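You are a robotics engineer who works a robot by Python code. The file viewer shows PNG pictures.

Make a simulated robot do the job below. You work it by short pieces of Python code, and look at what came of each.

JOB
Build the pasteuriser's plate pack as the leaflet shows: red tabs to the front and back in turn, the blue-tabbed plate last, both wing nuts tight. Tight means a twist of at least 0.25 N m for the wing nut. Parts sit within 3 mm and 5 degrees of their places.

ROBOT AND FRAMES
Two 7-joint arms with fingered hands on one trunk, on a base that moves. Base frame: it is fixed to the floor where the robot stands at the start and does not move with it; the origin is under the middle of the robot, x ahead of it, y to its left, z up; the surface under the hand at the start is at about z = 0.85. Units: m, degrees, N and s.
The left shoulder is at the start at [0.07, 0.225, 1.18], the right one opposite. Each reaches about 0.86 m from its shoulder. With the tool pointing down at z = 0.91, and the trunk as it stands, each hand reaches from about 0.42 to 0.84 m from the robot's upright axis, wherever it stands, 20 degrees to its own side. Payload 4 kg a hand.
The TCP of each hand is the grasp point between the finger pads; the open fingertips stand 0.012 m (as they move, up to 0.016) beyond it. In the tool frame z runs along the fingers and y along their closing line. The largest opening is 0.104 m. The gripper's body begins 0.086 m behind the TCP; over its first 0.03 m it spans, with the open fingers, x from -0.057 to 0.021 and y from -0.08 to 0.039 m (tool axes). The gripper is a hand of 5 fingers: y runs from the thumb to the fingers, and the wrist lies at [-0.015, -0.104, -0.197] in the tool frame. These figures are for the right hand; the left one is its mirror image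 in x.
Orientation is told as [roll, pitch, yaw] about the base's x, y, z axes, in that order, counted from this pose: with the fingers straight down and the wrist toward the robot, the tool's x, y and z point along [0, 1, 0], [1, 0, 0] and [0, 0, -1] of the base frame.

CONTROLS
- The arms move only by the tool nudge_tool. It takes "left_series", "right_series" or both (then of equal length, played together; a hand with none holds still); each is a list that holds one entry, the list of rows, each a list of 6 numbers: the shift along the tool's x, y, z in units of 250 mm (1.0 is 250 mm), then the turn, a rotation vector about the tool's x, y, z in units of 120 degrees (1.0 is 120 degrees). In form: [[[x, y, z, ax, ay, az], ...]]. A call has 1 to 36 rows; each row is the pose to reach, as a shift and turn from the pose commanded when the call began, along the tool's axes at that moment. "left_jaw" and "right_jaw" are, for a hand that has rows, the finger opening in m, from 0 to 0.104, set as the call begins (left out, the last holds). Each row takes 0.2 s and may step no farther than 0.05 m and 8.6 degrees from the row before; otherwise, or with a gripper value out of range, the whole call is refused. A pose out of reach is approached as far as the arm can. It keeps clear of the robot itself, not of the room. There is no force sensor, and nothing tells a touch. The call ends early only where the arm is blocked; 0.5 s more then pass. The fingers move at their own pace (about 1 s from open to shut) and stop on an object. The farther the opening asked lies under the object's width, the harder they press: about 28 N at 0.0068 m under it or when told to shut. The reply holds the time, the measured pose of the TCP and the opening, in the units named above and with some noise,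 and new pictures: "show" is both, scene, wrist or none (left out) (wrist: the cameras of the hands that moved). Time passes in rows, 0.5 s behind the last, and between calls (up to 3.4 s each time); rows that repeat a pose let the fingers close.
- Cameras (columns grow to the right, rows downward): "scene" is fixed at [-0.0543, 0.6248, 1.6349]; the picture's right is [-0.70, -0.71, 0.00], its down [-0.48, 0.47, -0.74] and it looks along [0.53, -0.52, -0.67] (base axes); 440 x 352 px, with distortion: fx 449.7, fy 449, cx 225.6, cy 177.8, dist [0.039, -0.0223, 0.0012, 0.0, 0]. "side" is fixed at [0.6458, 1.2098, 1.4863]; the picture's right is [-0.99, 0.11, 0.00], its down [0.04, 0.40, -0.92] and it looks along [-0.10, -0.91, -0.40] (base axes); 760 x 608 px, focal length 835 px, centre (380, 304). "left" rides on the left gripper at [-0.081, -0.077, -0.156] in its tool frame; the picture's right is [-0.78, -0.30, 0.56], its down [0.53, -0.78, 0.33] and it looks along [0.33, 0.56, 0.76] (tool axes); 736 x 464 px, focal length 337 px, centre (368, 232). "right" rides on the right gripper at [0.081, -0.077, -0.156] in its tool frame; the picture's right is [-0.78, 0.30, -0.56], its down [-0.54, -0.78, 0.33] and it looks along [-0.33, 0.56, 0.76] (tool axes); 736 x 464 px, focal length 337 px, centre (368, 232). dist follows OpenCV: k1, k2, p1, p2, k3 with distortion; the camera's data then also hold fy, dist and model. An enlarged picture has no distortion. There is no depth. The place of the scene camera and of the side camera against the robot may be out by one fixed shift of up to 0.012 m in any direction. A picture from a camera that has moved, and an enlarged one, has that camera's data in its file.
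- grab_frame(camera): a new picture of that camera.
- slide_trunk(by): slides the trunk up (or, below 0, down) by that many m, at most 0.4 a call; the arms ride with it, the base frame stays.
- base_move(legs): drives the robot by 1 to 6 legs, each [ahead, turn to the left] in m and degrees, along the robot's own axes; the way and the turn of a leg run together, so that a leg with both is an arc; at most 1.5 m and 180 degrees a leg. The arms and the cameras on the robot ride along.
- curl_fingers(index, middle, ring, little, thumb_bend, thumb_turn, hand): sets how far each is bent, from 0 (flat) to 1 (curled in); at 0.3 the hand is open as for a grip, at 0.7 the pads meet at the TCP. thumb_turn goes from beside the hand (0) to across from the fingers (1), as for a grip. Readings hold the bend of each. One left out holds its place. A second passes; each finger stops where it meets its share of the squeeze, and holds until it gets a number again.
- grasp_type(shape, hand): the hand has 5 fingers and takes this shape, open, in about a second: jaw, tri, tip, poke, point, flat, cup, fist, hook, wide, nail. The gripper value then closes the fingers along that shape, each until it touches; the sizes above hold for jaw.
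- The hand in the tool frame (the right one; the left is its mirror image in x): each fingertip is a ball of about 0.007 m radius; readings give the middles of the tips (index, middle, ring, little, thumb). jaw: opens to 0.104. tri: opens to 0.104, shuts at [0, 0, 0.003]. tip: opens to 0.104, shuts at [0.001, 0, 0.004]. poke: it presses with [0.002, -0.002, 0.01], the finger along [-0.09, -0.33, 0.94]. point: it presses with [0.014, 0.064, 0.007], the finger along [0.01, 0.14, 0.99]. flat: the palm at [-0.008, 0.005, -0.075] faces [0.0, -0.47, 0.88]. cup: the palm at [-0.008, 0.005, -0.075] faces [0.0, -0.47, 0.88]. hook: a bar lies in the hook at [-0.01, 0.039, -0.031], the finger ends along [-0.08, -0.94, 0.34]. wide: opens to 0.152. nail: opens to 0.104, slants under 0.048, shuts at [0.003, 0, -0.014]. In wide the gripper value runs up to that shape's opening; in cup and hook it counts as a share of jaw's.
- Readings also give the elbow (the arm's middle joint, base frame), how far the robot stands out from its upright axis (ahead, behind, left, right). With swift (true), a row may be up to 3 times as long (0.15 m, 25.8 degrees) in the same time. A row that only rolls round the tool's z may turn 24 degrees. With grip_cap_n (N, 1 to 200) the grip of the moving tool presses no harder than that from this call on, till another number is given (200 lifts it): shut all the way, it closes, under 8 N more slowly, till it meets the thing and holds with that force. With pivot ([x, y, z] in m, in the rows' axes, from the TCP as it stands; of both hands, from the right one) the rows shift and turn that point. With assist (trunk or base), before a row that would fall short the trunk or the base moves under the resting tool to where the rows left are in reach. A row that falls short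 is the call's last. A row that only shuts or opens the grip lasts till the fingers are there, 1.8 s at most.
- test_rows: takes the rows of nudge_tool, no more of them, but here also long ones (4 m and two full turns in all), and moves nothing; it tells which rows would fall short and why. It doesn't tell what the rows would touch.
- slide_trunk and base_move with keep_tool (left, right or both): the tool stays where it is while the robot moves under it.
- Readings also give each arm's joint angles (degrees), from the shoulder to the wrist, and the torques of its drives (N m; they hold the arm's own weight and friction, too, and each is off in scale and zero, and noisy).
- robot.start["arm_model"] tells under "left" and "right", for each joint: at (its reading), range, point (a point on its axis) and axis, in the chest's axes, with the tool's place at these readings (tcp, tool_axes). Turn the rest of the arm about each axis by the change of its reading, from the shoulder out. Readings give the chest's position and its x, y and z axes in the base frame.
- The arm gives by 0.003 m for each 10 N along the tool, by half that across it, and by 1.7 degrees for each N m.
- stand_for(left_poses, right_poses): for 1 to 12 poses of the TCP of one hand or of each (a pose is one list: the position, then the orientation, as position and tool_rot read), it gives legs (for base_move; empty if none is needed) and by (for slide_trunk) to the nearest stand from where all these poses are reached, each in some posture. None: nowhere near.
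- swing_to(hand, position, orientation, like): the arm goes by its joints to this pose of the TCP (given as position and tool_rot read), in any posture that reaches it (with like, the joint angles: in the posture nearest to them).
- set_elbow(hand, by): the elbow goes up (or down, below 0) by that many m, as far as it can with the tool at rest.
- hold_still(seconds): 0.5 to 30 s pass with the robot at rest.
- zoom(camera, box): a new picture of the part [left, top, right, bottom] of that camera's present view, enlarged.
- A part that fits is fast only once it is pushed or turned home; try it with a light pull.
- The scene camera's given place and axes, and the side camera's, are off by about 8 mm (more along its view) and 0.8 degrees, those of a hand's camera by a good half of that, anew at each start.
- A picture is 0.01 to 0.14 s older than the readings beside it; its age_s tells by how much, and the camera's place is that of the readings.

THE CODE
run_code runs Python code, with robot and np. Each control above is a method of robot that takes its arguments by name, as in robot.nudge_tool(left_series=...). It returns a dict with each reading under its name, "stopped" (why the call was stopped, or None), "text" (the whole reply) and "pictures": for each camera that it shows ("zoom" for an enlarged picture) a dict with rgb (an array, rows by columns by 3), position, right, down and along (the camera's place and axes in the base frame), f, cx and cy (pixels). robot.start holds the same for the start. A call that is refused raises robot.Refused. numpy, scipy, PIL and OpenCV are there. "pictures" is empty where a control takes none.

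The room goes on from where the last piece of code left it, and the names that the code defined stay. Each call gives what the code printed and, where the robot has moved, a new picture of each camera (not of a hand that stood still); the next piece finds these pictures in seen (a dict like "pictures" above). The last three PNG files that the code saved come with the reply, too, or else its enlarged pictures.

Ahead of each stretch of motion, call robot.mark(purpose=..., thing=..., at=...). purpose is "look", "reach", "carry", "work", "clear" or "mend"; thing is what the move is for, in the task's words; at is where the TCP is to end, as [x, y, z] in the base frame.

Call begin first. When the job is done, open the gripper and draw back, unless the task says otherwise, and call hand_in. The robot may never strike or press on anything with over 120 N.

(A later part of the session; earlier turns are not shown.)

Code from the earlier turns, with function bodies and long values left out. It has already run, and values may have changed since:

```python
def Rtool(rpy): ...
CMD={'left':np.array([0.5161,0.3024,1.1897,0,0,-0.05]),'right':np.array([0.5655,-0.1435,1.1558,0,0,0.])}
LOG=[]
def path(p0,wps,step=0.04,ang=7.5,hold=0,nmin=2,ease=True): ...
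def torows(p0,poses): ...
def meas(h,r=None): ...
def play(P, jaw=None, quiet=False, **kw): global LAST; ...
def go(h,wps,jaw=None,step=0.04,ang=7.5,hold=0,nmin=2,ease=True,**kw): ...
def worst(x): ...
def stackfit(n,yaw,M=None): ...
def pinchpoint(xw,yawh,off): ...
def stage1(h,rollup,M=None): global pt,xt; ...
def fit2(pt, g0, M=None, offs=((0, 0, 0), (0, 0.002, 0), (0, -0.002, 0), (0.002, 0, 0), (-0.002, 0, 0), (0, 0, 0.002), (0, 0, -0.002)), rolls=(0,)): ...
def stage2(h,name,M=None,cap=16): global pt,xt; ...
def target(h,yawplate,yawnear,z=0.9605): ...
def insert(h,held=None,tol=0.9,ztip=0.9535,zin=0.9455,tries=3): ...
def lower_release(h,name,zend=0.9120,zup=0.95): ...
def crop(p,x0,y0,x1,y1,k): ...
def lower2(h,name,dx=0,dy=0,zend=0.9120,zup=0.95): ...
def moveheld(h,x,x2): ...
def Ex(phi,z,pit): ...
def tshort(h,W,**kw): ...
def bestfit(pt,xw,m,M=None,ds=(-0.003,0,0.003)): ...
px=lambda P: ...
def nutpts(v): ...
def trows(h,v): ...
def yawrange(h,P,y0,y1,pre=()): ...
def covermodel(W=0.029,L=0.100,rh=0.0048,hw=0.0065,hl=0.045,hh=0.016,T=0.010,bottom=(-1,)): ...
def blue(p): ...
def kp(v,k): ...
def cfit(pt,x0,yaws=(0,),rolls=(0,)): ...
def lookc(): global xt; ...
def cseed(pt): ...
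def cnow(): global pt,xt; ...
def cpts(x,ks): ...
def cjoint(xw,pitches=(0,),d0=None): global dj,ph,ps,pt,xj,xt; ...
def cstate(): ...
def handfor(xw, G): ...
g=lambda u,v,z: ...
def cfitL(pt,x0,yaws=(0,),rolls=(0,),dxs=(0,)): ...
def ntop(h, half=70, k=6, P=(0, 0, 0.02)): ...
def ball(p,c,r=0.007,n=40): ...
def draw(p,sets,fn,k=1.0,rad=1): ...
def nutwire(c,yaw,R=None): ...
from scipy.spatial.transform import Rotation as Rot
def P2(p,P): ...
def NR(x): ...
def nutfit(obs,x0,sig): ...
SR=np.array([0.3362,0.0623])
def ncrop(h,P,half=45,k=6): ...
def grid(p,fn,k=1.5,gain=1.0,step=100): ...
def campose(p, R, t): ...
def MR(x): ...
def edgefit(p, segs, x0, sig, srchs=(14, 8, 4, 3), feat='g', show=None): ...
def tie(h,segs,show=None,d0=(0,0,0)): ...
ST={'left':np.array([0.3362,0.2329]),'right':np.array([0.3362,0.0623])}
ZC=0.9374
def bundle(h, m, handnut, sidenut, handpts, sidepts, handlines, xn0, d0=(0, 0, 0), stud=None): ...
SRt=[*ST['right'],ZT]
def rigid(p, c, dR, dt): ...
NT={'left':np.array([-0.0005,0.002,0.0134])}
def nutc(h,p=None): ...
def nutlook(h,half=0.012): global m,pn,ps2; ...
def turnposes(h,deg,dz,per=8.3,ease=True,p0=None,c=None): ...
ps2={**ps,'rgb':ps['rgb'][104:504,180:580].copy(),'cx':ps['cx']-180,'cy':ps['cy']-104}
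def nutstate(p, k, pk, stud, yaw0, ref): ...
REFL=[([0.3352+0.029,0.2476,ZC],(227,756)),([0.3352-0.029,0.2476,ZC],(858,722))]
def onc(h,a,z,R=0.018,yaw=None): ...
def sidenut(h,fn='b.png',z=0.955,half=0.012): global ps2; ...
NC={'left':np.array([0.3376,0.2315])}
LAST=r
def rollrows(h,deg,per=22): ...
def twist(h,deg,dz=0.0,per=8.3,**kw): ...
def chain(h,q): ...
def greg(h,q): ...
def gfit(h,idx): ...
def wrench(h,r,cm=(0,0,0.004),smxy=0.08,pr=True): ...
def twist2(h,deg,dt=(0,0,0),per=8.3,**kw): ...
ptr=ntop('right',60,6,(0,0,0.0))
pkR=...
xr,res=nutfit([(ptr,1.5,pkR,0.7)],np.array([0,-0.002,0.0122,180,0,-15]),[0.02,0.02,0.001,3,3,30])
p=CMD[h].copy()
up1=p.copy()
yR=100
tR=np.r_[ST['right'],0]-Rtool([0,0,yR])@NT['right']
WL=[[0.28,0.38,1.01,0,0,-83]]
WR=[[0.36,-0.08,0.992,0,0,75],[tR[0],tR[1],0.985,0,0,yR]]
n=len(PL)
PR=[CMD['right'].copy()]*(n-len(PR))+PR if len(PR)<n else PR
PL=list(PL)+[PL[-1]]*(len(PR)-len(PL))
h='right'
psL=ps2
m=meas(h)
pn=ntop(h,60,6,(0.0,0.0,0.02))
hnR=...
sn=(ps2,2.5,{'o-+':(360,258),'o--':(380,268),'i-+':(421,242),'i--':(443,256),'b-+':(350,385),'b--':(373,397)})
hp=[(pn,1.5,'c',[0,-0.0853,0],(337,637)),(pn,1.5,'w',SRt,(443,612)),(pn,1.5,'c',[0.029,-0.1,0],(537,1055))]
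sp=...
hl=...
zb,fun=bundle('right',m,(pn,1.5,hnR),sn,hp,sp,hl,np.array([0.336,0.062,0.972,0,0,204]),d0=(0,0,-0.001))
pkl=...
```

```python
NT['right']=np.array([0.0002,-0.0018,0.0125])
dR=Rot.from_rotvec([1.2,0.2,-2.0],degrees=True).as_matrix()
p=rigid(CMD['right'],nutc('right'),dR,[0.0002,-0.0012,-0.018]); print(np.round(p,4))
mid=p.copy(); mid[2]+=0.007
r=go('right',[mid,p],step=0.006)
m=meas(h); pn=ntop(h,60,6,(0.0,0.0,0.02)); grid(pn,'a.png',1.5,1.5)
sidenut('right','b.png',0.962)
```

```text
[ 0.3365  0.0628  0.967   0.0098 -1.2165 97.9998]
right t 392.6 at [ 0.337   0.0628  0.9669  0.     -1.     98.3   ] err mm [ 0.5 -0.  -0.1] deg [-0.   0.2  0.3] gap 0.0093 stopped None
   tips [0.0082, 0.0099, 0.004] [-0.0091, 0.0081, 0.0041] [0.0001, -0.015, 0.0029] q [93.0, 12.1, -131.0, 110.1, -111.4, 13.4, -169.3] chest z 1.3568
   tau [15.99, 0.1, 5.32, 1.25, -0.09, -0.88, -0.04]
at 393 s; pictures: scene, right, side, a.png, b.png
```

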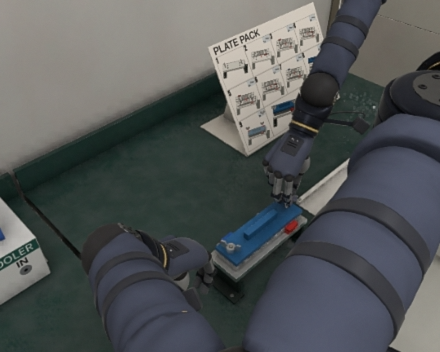

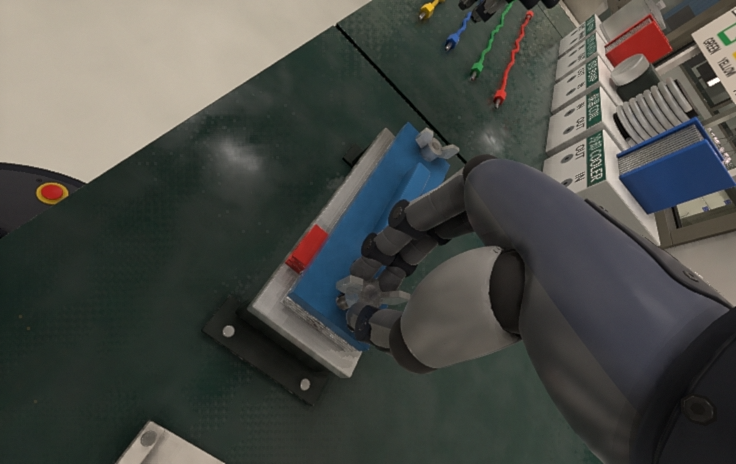

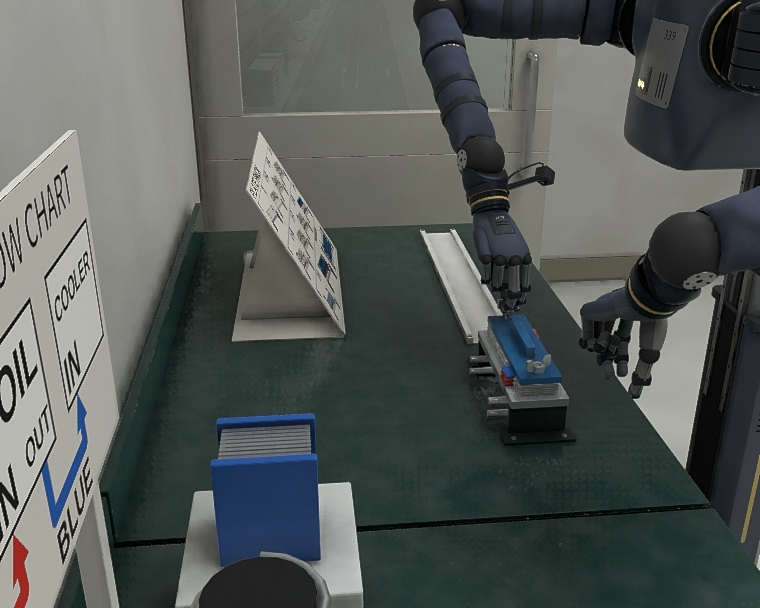

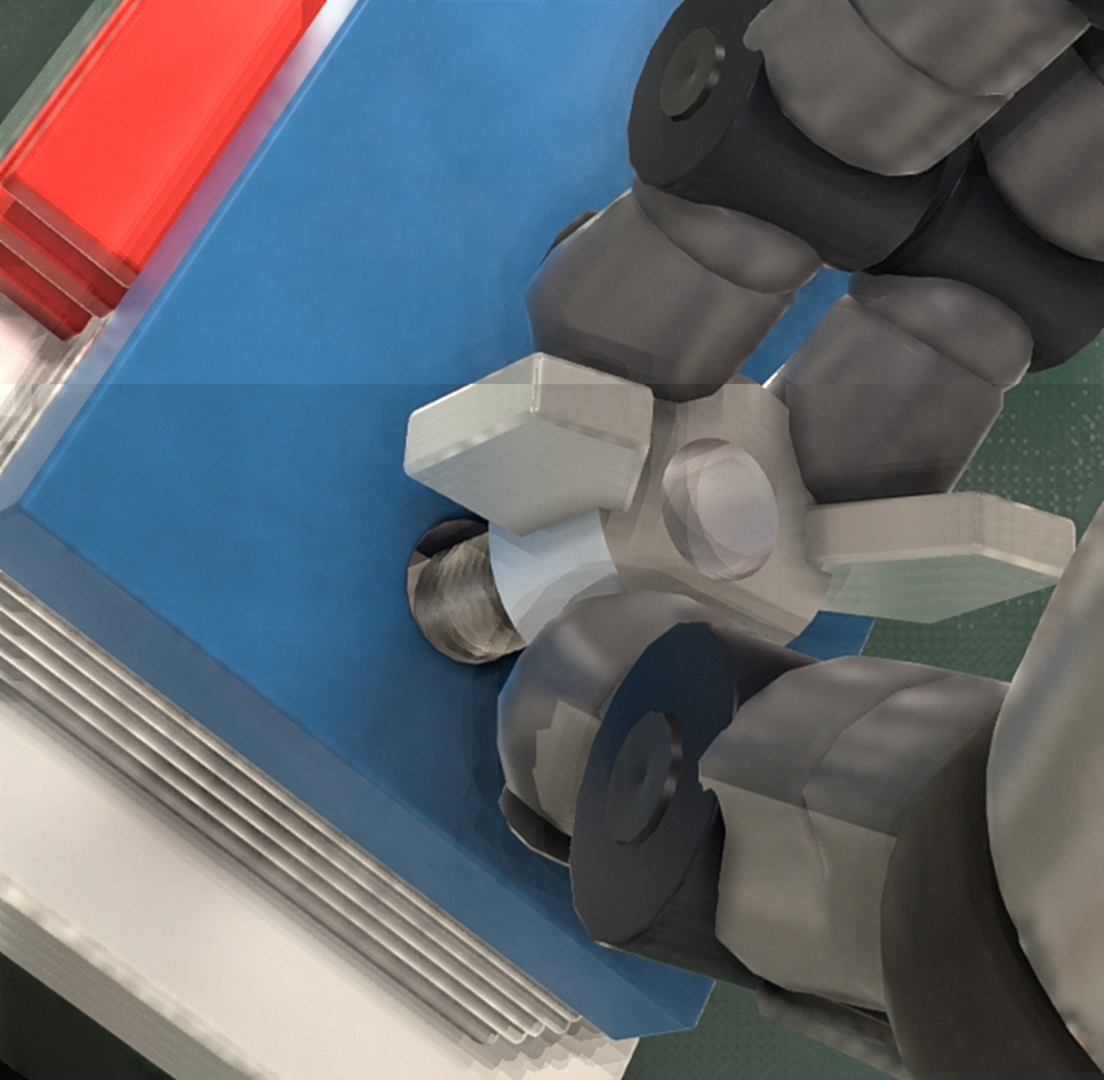

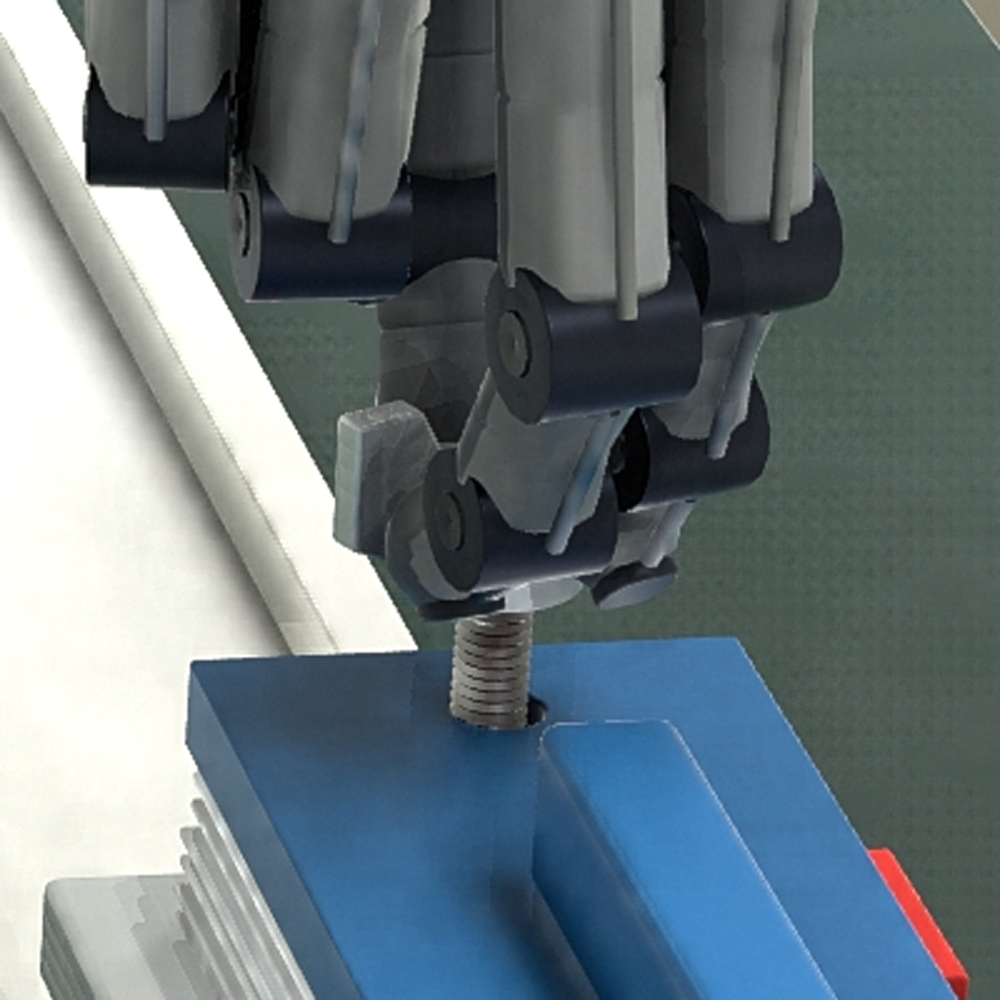

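```python
hnR={'o+-':(540,352),'o++':(532,415),'i+-':(653,388),'i++':(646,447),'b++':(404,468),'o--':(1074,520),'i--':(982,490),'i-+':(978,546),'b-+':(935,622),'c':(720,509)}
sn=(ps2,2.5,{'o-+':(341,416),'o--':(361,427),'i-+':(403,400),'i--':(424,414),'b-+':(333,541),'b--':(355,553)})
hp=[(pn,1.5,'c',[0,-0.0853,0],(470,591)),(pn,1.5,'c',[0.029,-0.1,0],(696,1026)),(pn,1.5,'c',[-0.029,-0.1,0],(20,505))]
sp=[(ps2,2.5,'w',SRt,(494,595)),(ps2,2.5,'c',[0.029,-0.1,0],(191,661)),(ps2,2.5,'c',[-0.029,-0.1,0],(737,637)),(ps2,2.5,'c',[0,-0.0853,0],(501,712))]
hl=[(pn,1.5,'c',[-0.029,-0.1,0],[-0.029,0,0],(365,0)),(pn,1.5,'c',[0.029,-0.1,0],[0.029,0,0],(872,620)),(pn,1.5,'w',SRt,[*ST['right'],ZC],(484,598))]
zb,fun=bundle('right',m,(pn,1.5,hnR),sn,hp,sp,hl,np.array([0.336,0.062,0.953,0,0,202]),d0=(-0.002,0,-0.001)); print(np.round(fun,1))
off=zb[:3]-SRt
if np.hypot(*off[:2])<0.0015:
    p=CMD[h].copy(); p[:2]-=off[:2]; a=p.copy(); a[2]-=off[2]-0.0003; b=p.copy(); b[2]-=off[2]+0.0062
    r=go(h,[a,b],step=0.0025); wrench(h,r)
    m=meas(h); pn=ntop(h,60,6,(0.0,0.0,0.02)); grid(pn,'a.png',1.5,1.5); sidenut('right','b.png',0.962)
```

```text
nut bottom - stud tip mm [0.02 0.18 2.08] sd [0.29 0.46 0.32] axis tilt x,y deg [0.3 0.7] yaw 203.4
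 cam d [-2.2  0.6 -1.3] w [ 0.05 -0.09 -0.03] cover [-0.44 -0.49 -0.05  0.28] side [-0.1  0.1  0.5]
 nut in tool mm [-1.3 -1.3 12.5] rms 0.6 max 1.7
[-0.3  0.1  0.4 -0.7 -1.4 -0.5 -0.5 -0.   1.7  0.9  0.2  0.1 -0.2  0.4  0.8  0.9 -0.7 -0.9 -0.1 -0.5  0.1  0.1  0.7  0.9 -0.9  0.4 -0.7 -0.2  0.5 -1.   0.1
 -0.5  0.2  0.2 -0.8 -0.2  0.5 -0.   0.7 -0.1  0.1  0.6  0.4  0.7 -1.  -1.   1.  -1.   0.3 -0.1  0.2 -0.1  0.2 -0.3 -0.1 -0.6 -0.7 -0.1  0.4 -0.1  0.1  0.2]
right t 394.1 at [ 0.3366  0.0623  0.9592  0.     -1.1    97.8   ] err mm [ 0.1 -0.4  0.4] deg [-0.   0.1 -0.2] gap 0.0092 stopped None
   tips [0.0096, 0.0095, 0.0041] [-0.0091, 0.0081, 0.0041] [0.0001, -0.015, 0.0029] q [91.0, 12.8, -130.5, 109.5, -113.5, 14.2, -168.5] chest z 1.3568
   tau [16.36, 0.06, 5.55, 1.39, -0.07, -0.96, -0.01]
t 394.1 yaw 97.8 F [-0.2 -0.7  1.5] Mxy [0.04 0.04] cw twist -0.06 +- 0.072 chi 2.9
at 394 s; pictures: scene, right, side, a.png, b.png
```

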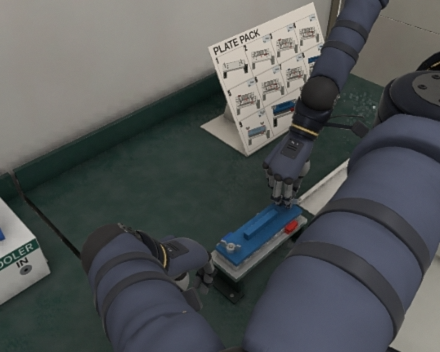

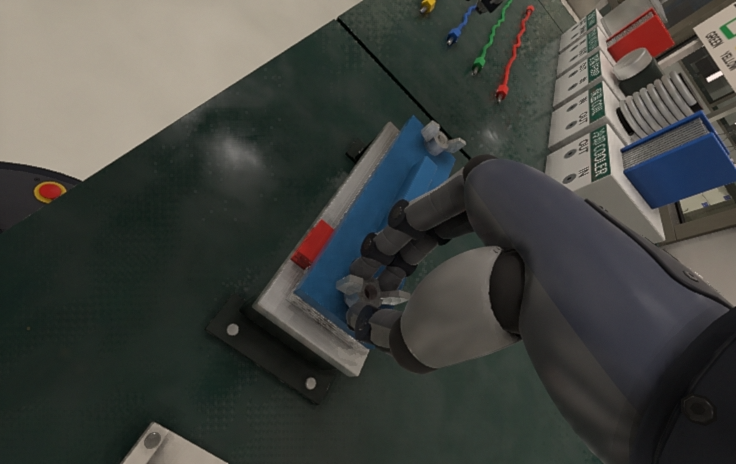

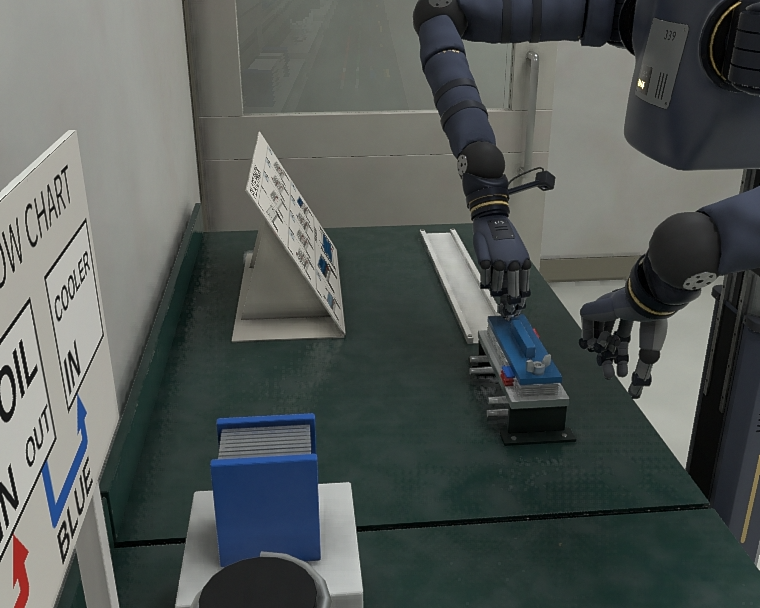

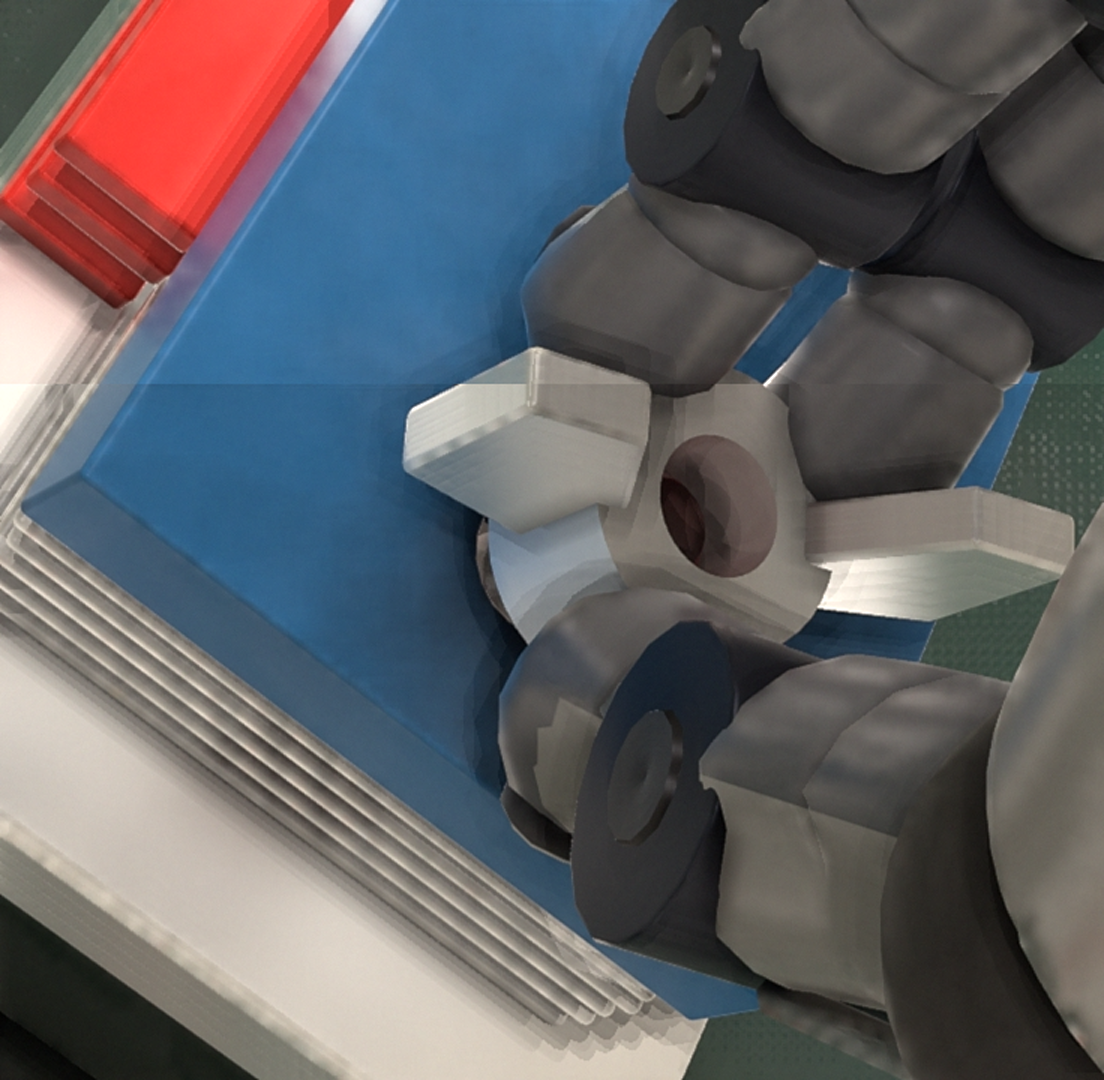

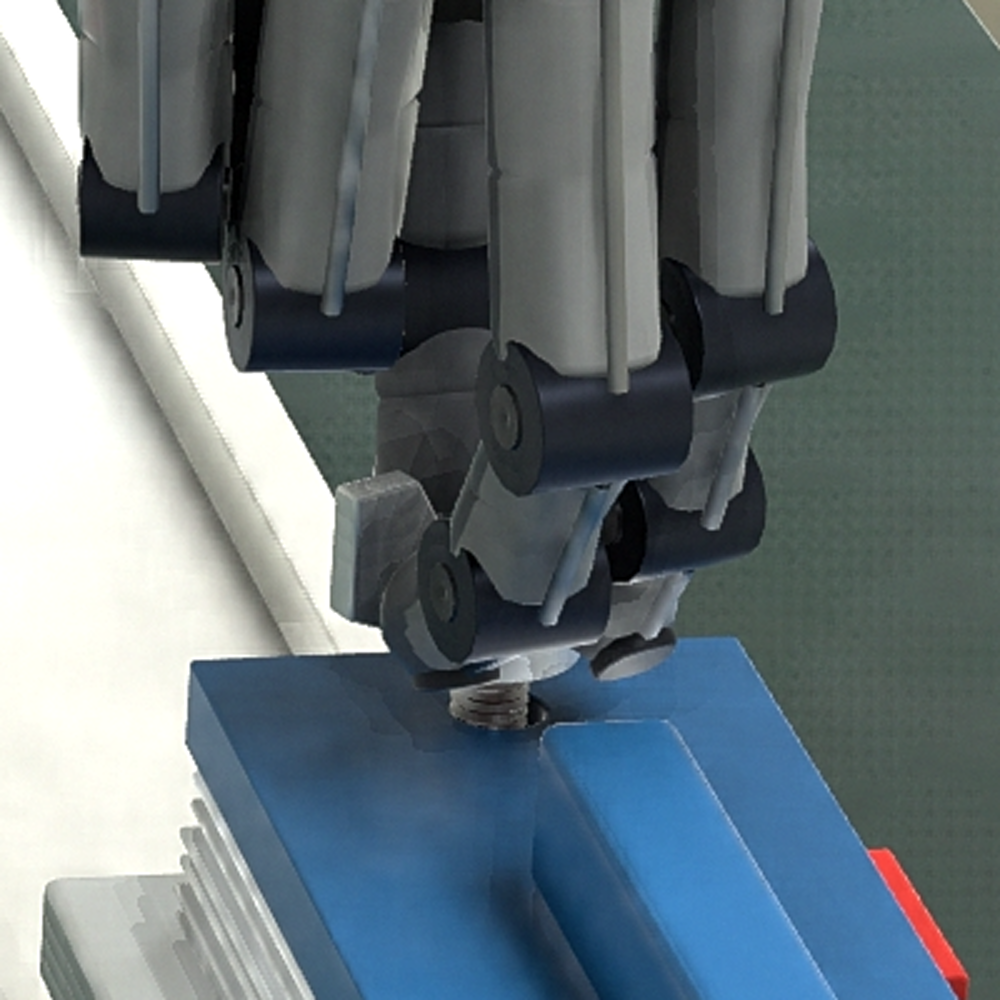

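```python
p=CMD[h].copy(); p[2]-=0.0035
r=go(h,[p],step=0.002); w=wrench(h,r)
robot.mark(purpose='work',thing='right wing nut',at=[0.336,0.062,0.953])
c=nutc(h); print('axis at',c)
NC['right']=c[:2].copy()
def about(h,yaw,z,nt=None,c=None):
    nt=NT[h] if nt is None else nt; c=NC[h] if c is None else c
    o=Rtool([0,0,yaw])@nt
    return np.array([c[0]-o[0],c[1]-o[1],z,0,0,yaw])
p0=CMD[h].copy(); n=13; P=[]
for f in np.cumsum([0.5]+[1]*(n-2)+[0.5])/(n-1):
    q=about(h,p0[5]-96*f,p0[2]-0.0003*f); q[3:5]=p0[3:5]*(1-f); q[:2]+=(p0[:2]-about(h,p0[5],0)[:2])*(1-f); P.append(q)
r=play({h:P}); w=wrench(h,r)
m=meas(h); pn=ntop(h,60,6,(0.0,0.0,0.012)); grid(pn,'a.png',1.5,1.5); sidenut('right','b.png',0.962)
```

```text
right t 395.0 at [ 0.3365  0.0625  0.9572 -0.1    -1.2    97.8   ] err mm [ 0.  -0.2  1.9] deg [-0.1  0.  -0.2] gap 0.0087 stopped None
   tips [0.0068, 0.0098, 0.004] [-0.0091, 0.0081, 0.0041] [0.0001, -0.015, 0.0029] q [90.4, 12.9, -130.3, 109.2, -114.2, 14.3, -168.4] chest z 1.3569
   tau [13.72, 0.41, 4.13, 2.46, -0.1, -0.37, 0.06]
t 395.0 yaw 97.8 F [-1.9 -1.5 -2.8] Mxy [ 0.02 -0.05] cw twist -0.009 +- 0.072 chi 3.4
axis at [0.3365 0.0611 0.9427]
right t 398.0 at [ 0.3381  0.0622  0.9557  0.1    -0.1     2.    ] err mm [-0.2  1.2  0.7] deg [ 0.1 -0.1  0. ] gap 0.0078 stopped None
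   tips [0.0075, 0.0082, 0.0042] [-0.0091, 0.0081, 0.0041] [-0.0003, -0.0154, 0.0021] q [59.9, 6.5, -107.2, 116.2, -160.0, 101.1, -68.8] chest z 1.3542
   tau [11.07, -1.13, 3.81, 2.84, -0.12, 0.79, -0.12]
t 398.0 yaw 2.0 F [-0.4 -3.  -2.9] Mxy [-0.02  0.02] cw twist 0.034 +- 0.057 chi 1.2
at 398 s; pictures: scene, right, side, a.png, b.png
```

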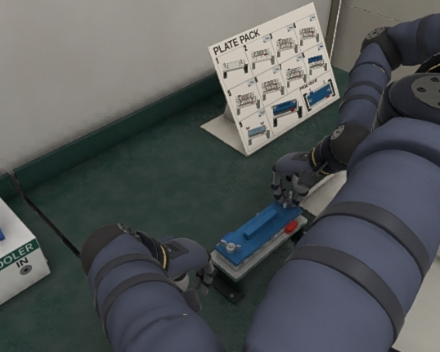

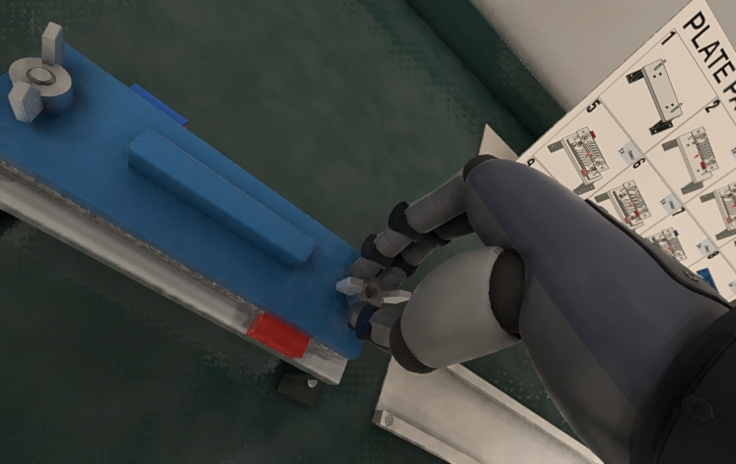

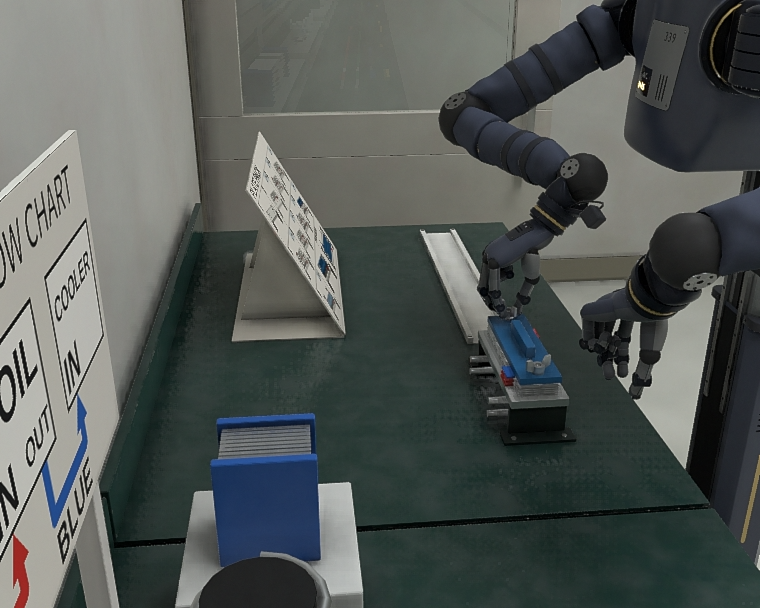

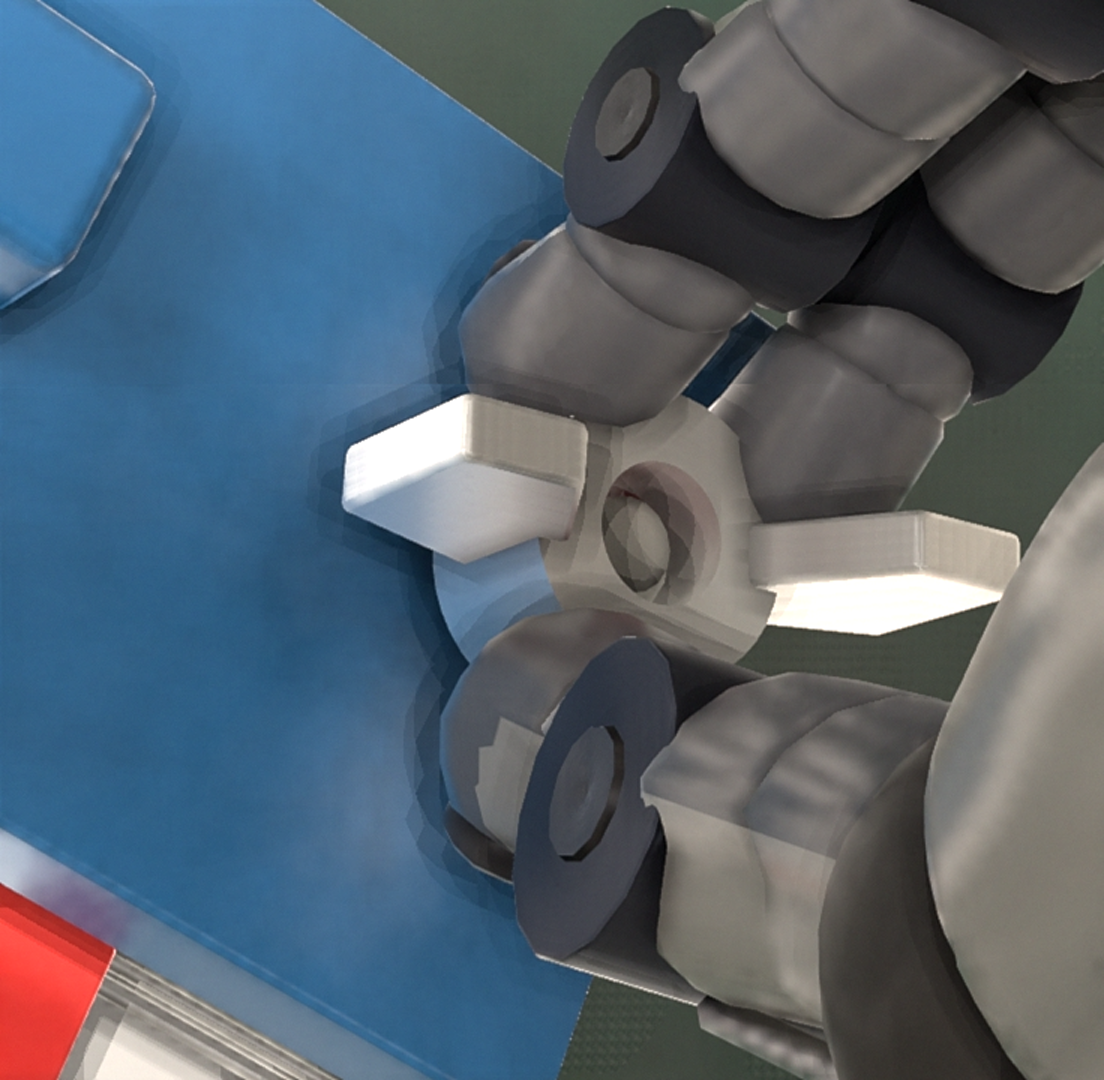

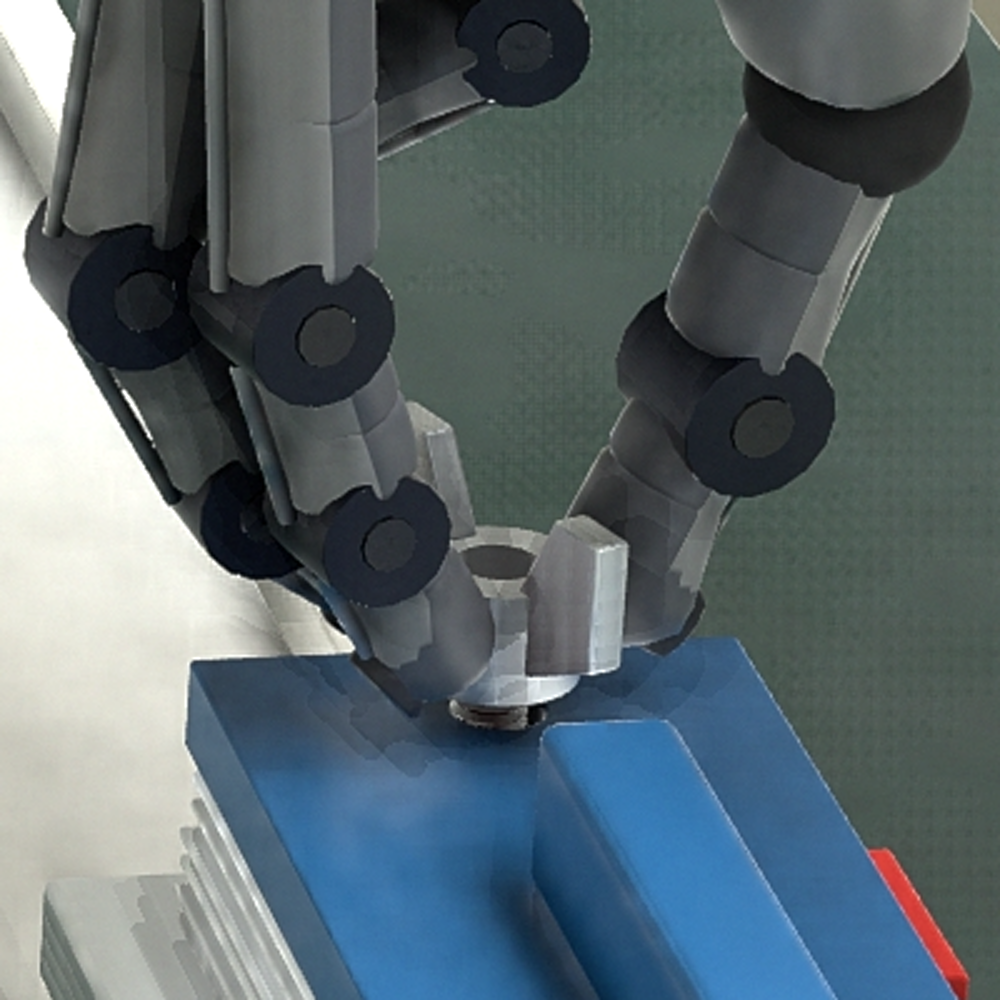

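```python
def roll(h,deg,per=14,piv=None,jaw=None,pre=0,**kw):
    global LAST
    n=int(np.ceil(abs(deg)/per)); w=np.ones(n+1); w[0]=w[-1]=0.5; s=np.r_[np.zeros(pre),np.cumsum(w)/w.sum()]
    rows=[[0,0,0,0,0,float(-deg*f/120)] for f in s]
    a={h+'_series':[rows]}
    if piv is not None: a['pivot']=[float(v) for v in piv]
    t=robot.test_rows(**a)
    if 'every row is in reach' not in t['text']: print(t['text'][:400]); return None
    if jaw is not None: a[h+'_jaw']=jaw
    r=robot.nudge_tool(**a,**kw); LAST=r; LOG.append(r)
    p=CMD[h].copy(); q=p.copy(); q[5]+=deg
    if piv is not None: q[:3]+=Rtool(p[3:])@np.array(piv)-Rtool(q[3:])@np.array(piv)
    CMD[h]=q; m=meas(h)
    print('t',r['time'],'yaw',round(q[5],1),'lag',round((m[5]-q[5]+180)%360-180,2),'err',np.round((m[:3]-q[:3])*1000,1),'gap',r[h+'_finger_gap'],'q',r[h+'_joint angles'],r['stopped'])
    return r
print(CMD[h])
r=roll(h,-255,piv=[NT[h][0],NT[h][1],0])
if r is not None:
    w=wrench(h,r); m=meas(h); pn=ntop(h,60,6,(0.0,0.0,0.012)); grid(pn,'a.png',1.5,1.5); sidenut('right','b.png',0.962)
```

```text
[ 0.3383  0.061   0.955   0.     -0.      1.9998]
t 402.4 yaw -253.0 lag 0.0 err [ 1.1  0.1 -1.5] gap 0.0081 q [47.5, 22.6, -79.3, 105.8, -109.7, 61.0, 146.7] None
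t 402.4 yaw 107.0 F [-1.8 -1.4  0.8] Mxy [ 0.04 -0.04] cw twist 0.062 +- 0.061 chi 2.9
at 402 s; pictures: scene, right, side, a.png, b.png
```

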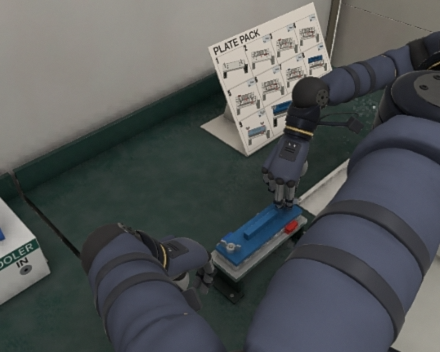

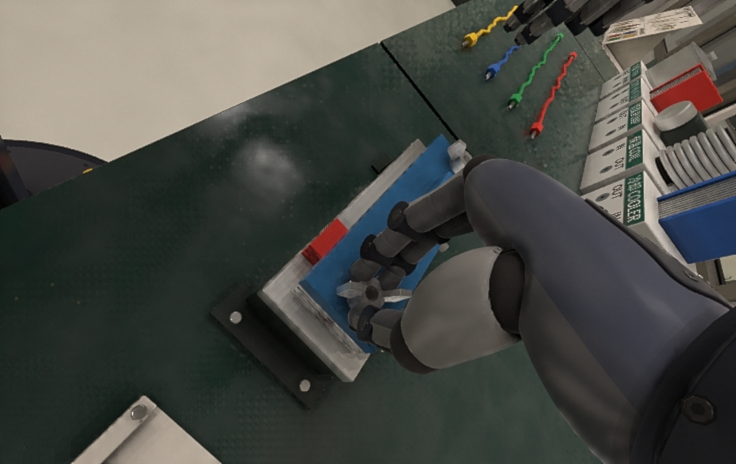

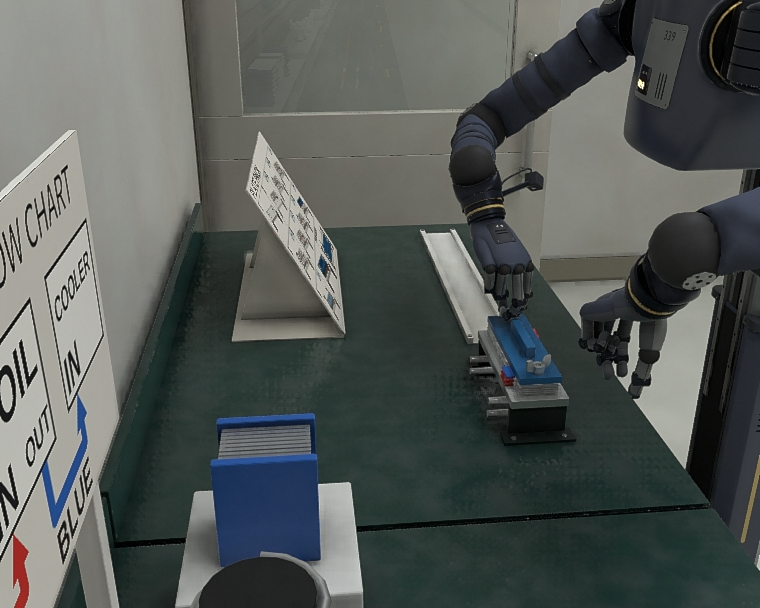

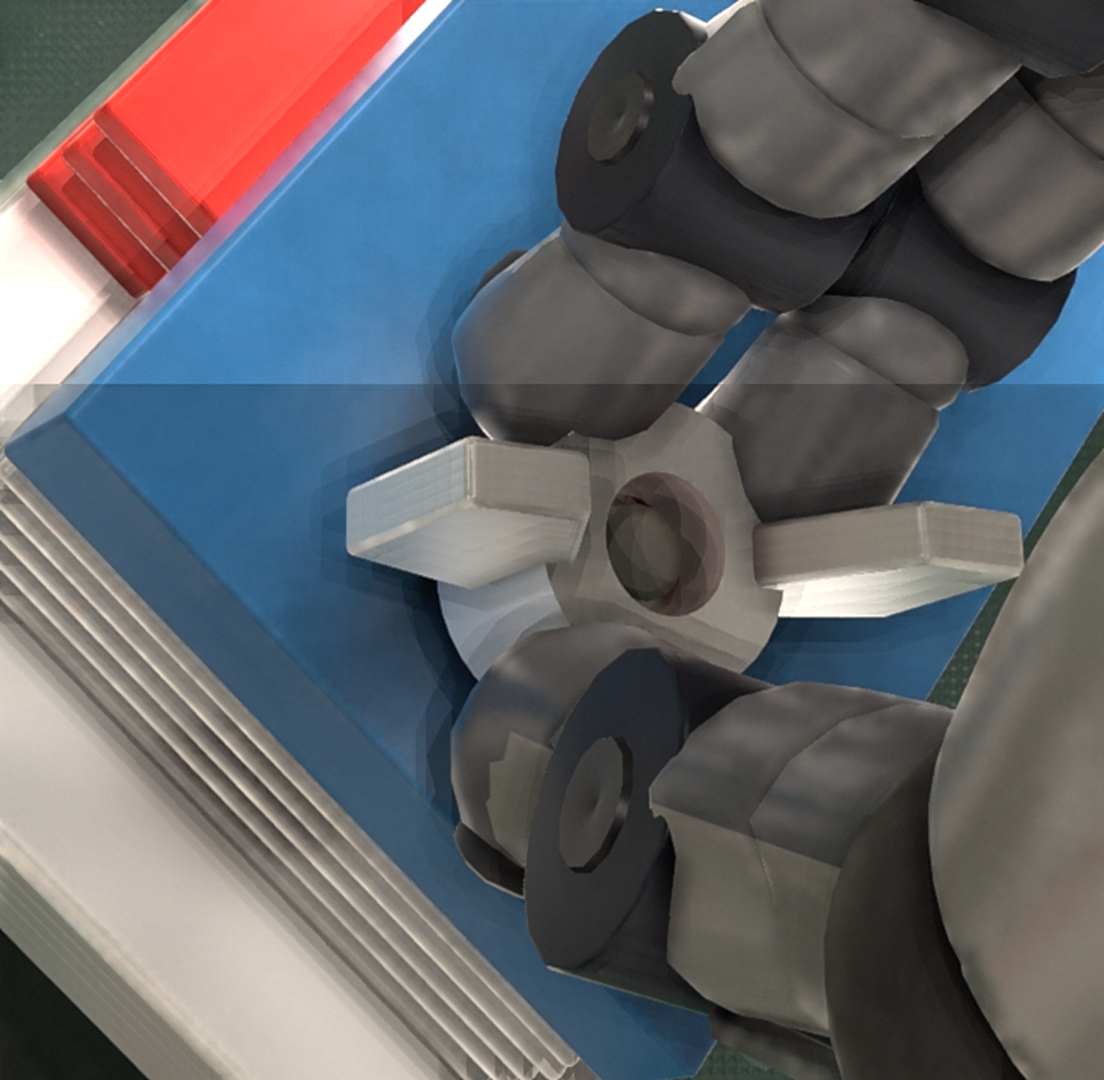

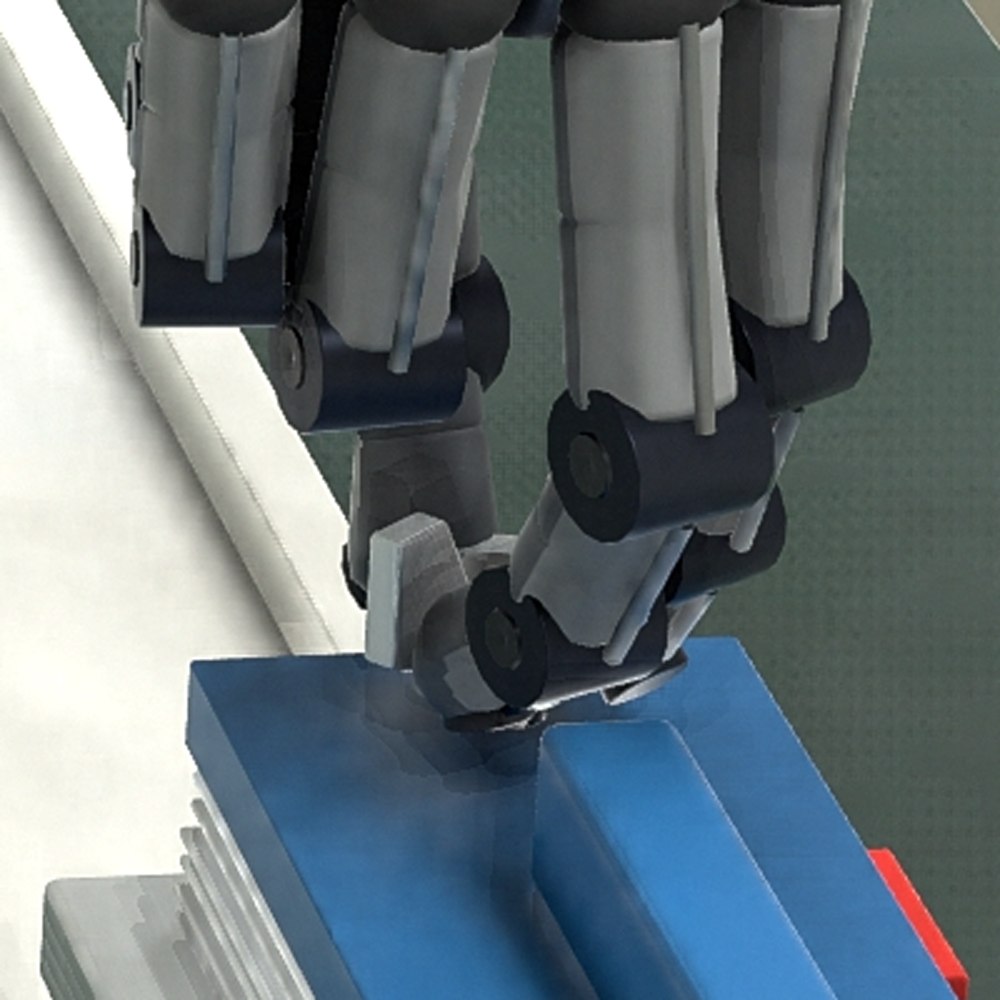

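```python
NC['right']=np.array([0.3366,0.0612]); NT['right']=np.array([0.0,-0.001,0.0125])
def regrip(h,yaw,z,zup=0.9825,jaw=0.030,back=3):
    global LAST
    p=CMD[h].copy(); p[5]+=back
    e=about(h,yaw,z); u=np.r_[(p[:2]+e[:2])/2,zup,0,0,p[5]]
    P=[p,p]+[p+(u-p)*f for f in (0.25,0.65,1.0)]
    deg=yaw-u[5]; n=int(np.ceil(abs(deg)/22)); w=np.ones(n+1); w[0]=w[-1]=0.5
    P+=[np.r_[u[:5],u[5]+deg*f] for f in np.cumsum(w)/w.sum()]
    u2=P[-1].copy(); P+=[np.r_[e[:2],u2[2]+(e[2]-u2[2])*f,e[3:]] for f in (0.25,0.6,0.87,1.0)]
    t=robot.test_rows(**{h+'_series':[np.array(torows(CMD[h],P)).reshape(-1,6).tolist()]})
    if 'every row is in reach' not in t['text']: print(t['text'][:400]); return None
    return play({h:P},{h:jaw},grip_cap_n=200)
r=regrip('right',104,0.9552)
if r is not None:
    m=meas(h); pn=ntop(h,60,6,(0.0,0.0,0.012)); grid(pn,'a.png',1.5,1.5); sidenut('right','b.png',0.962)
```

```text
right t 408.3 at [  0.3359   0.0626   0.9571   0.      -0.5    104.1   ] err mm [-0.5  0.4  1.9] deg [ 0.  -0.5  0.1] gap 0.031 stopped None
   tips [0.0095, 0.0224, 0.0038] [-0.0089, 0.0215, 0.0029] [0.0, -0.0226, 0.0037] q [100.9, 1.0, -143.1, 106.8, -133.2, -1.4, -142.4] chest z 1.3581
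   tau [14.72, 0.79, 3.04, -0.52, -0.09, -0.11, 0.07]
at 408 s; pictures: scene, right, side, a.png, b.png
```

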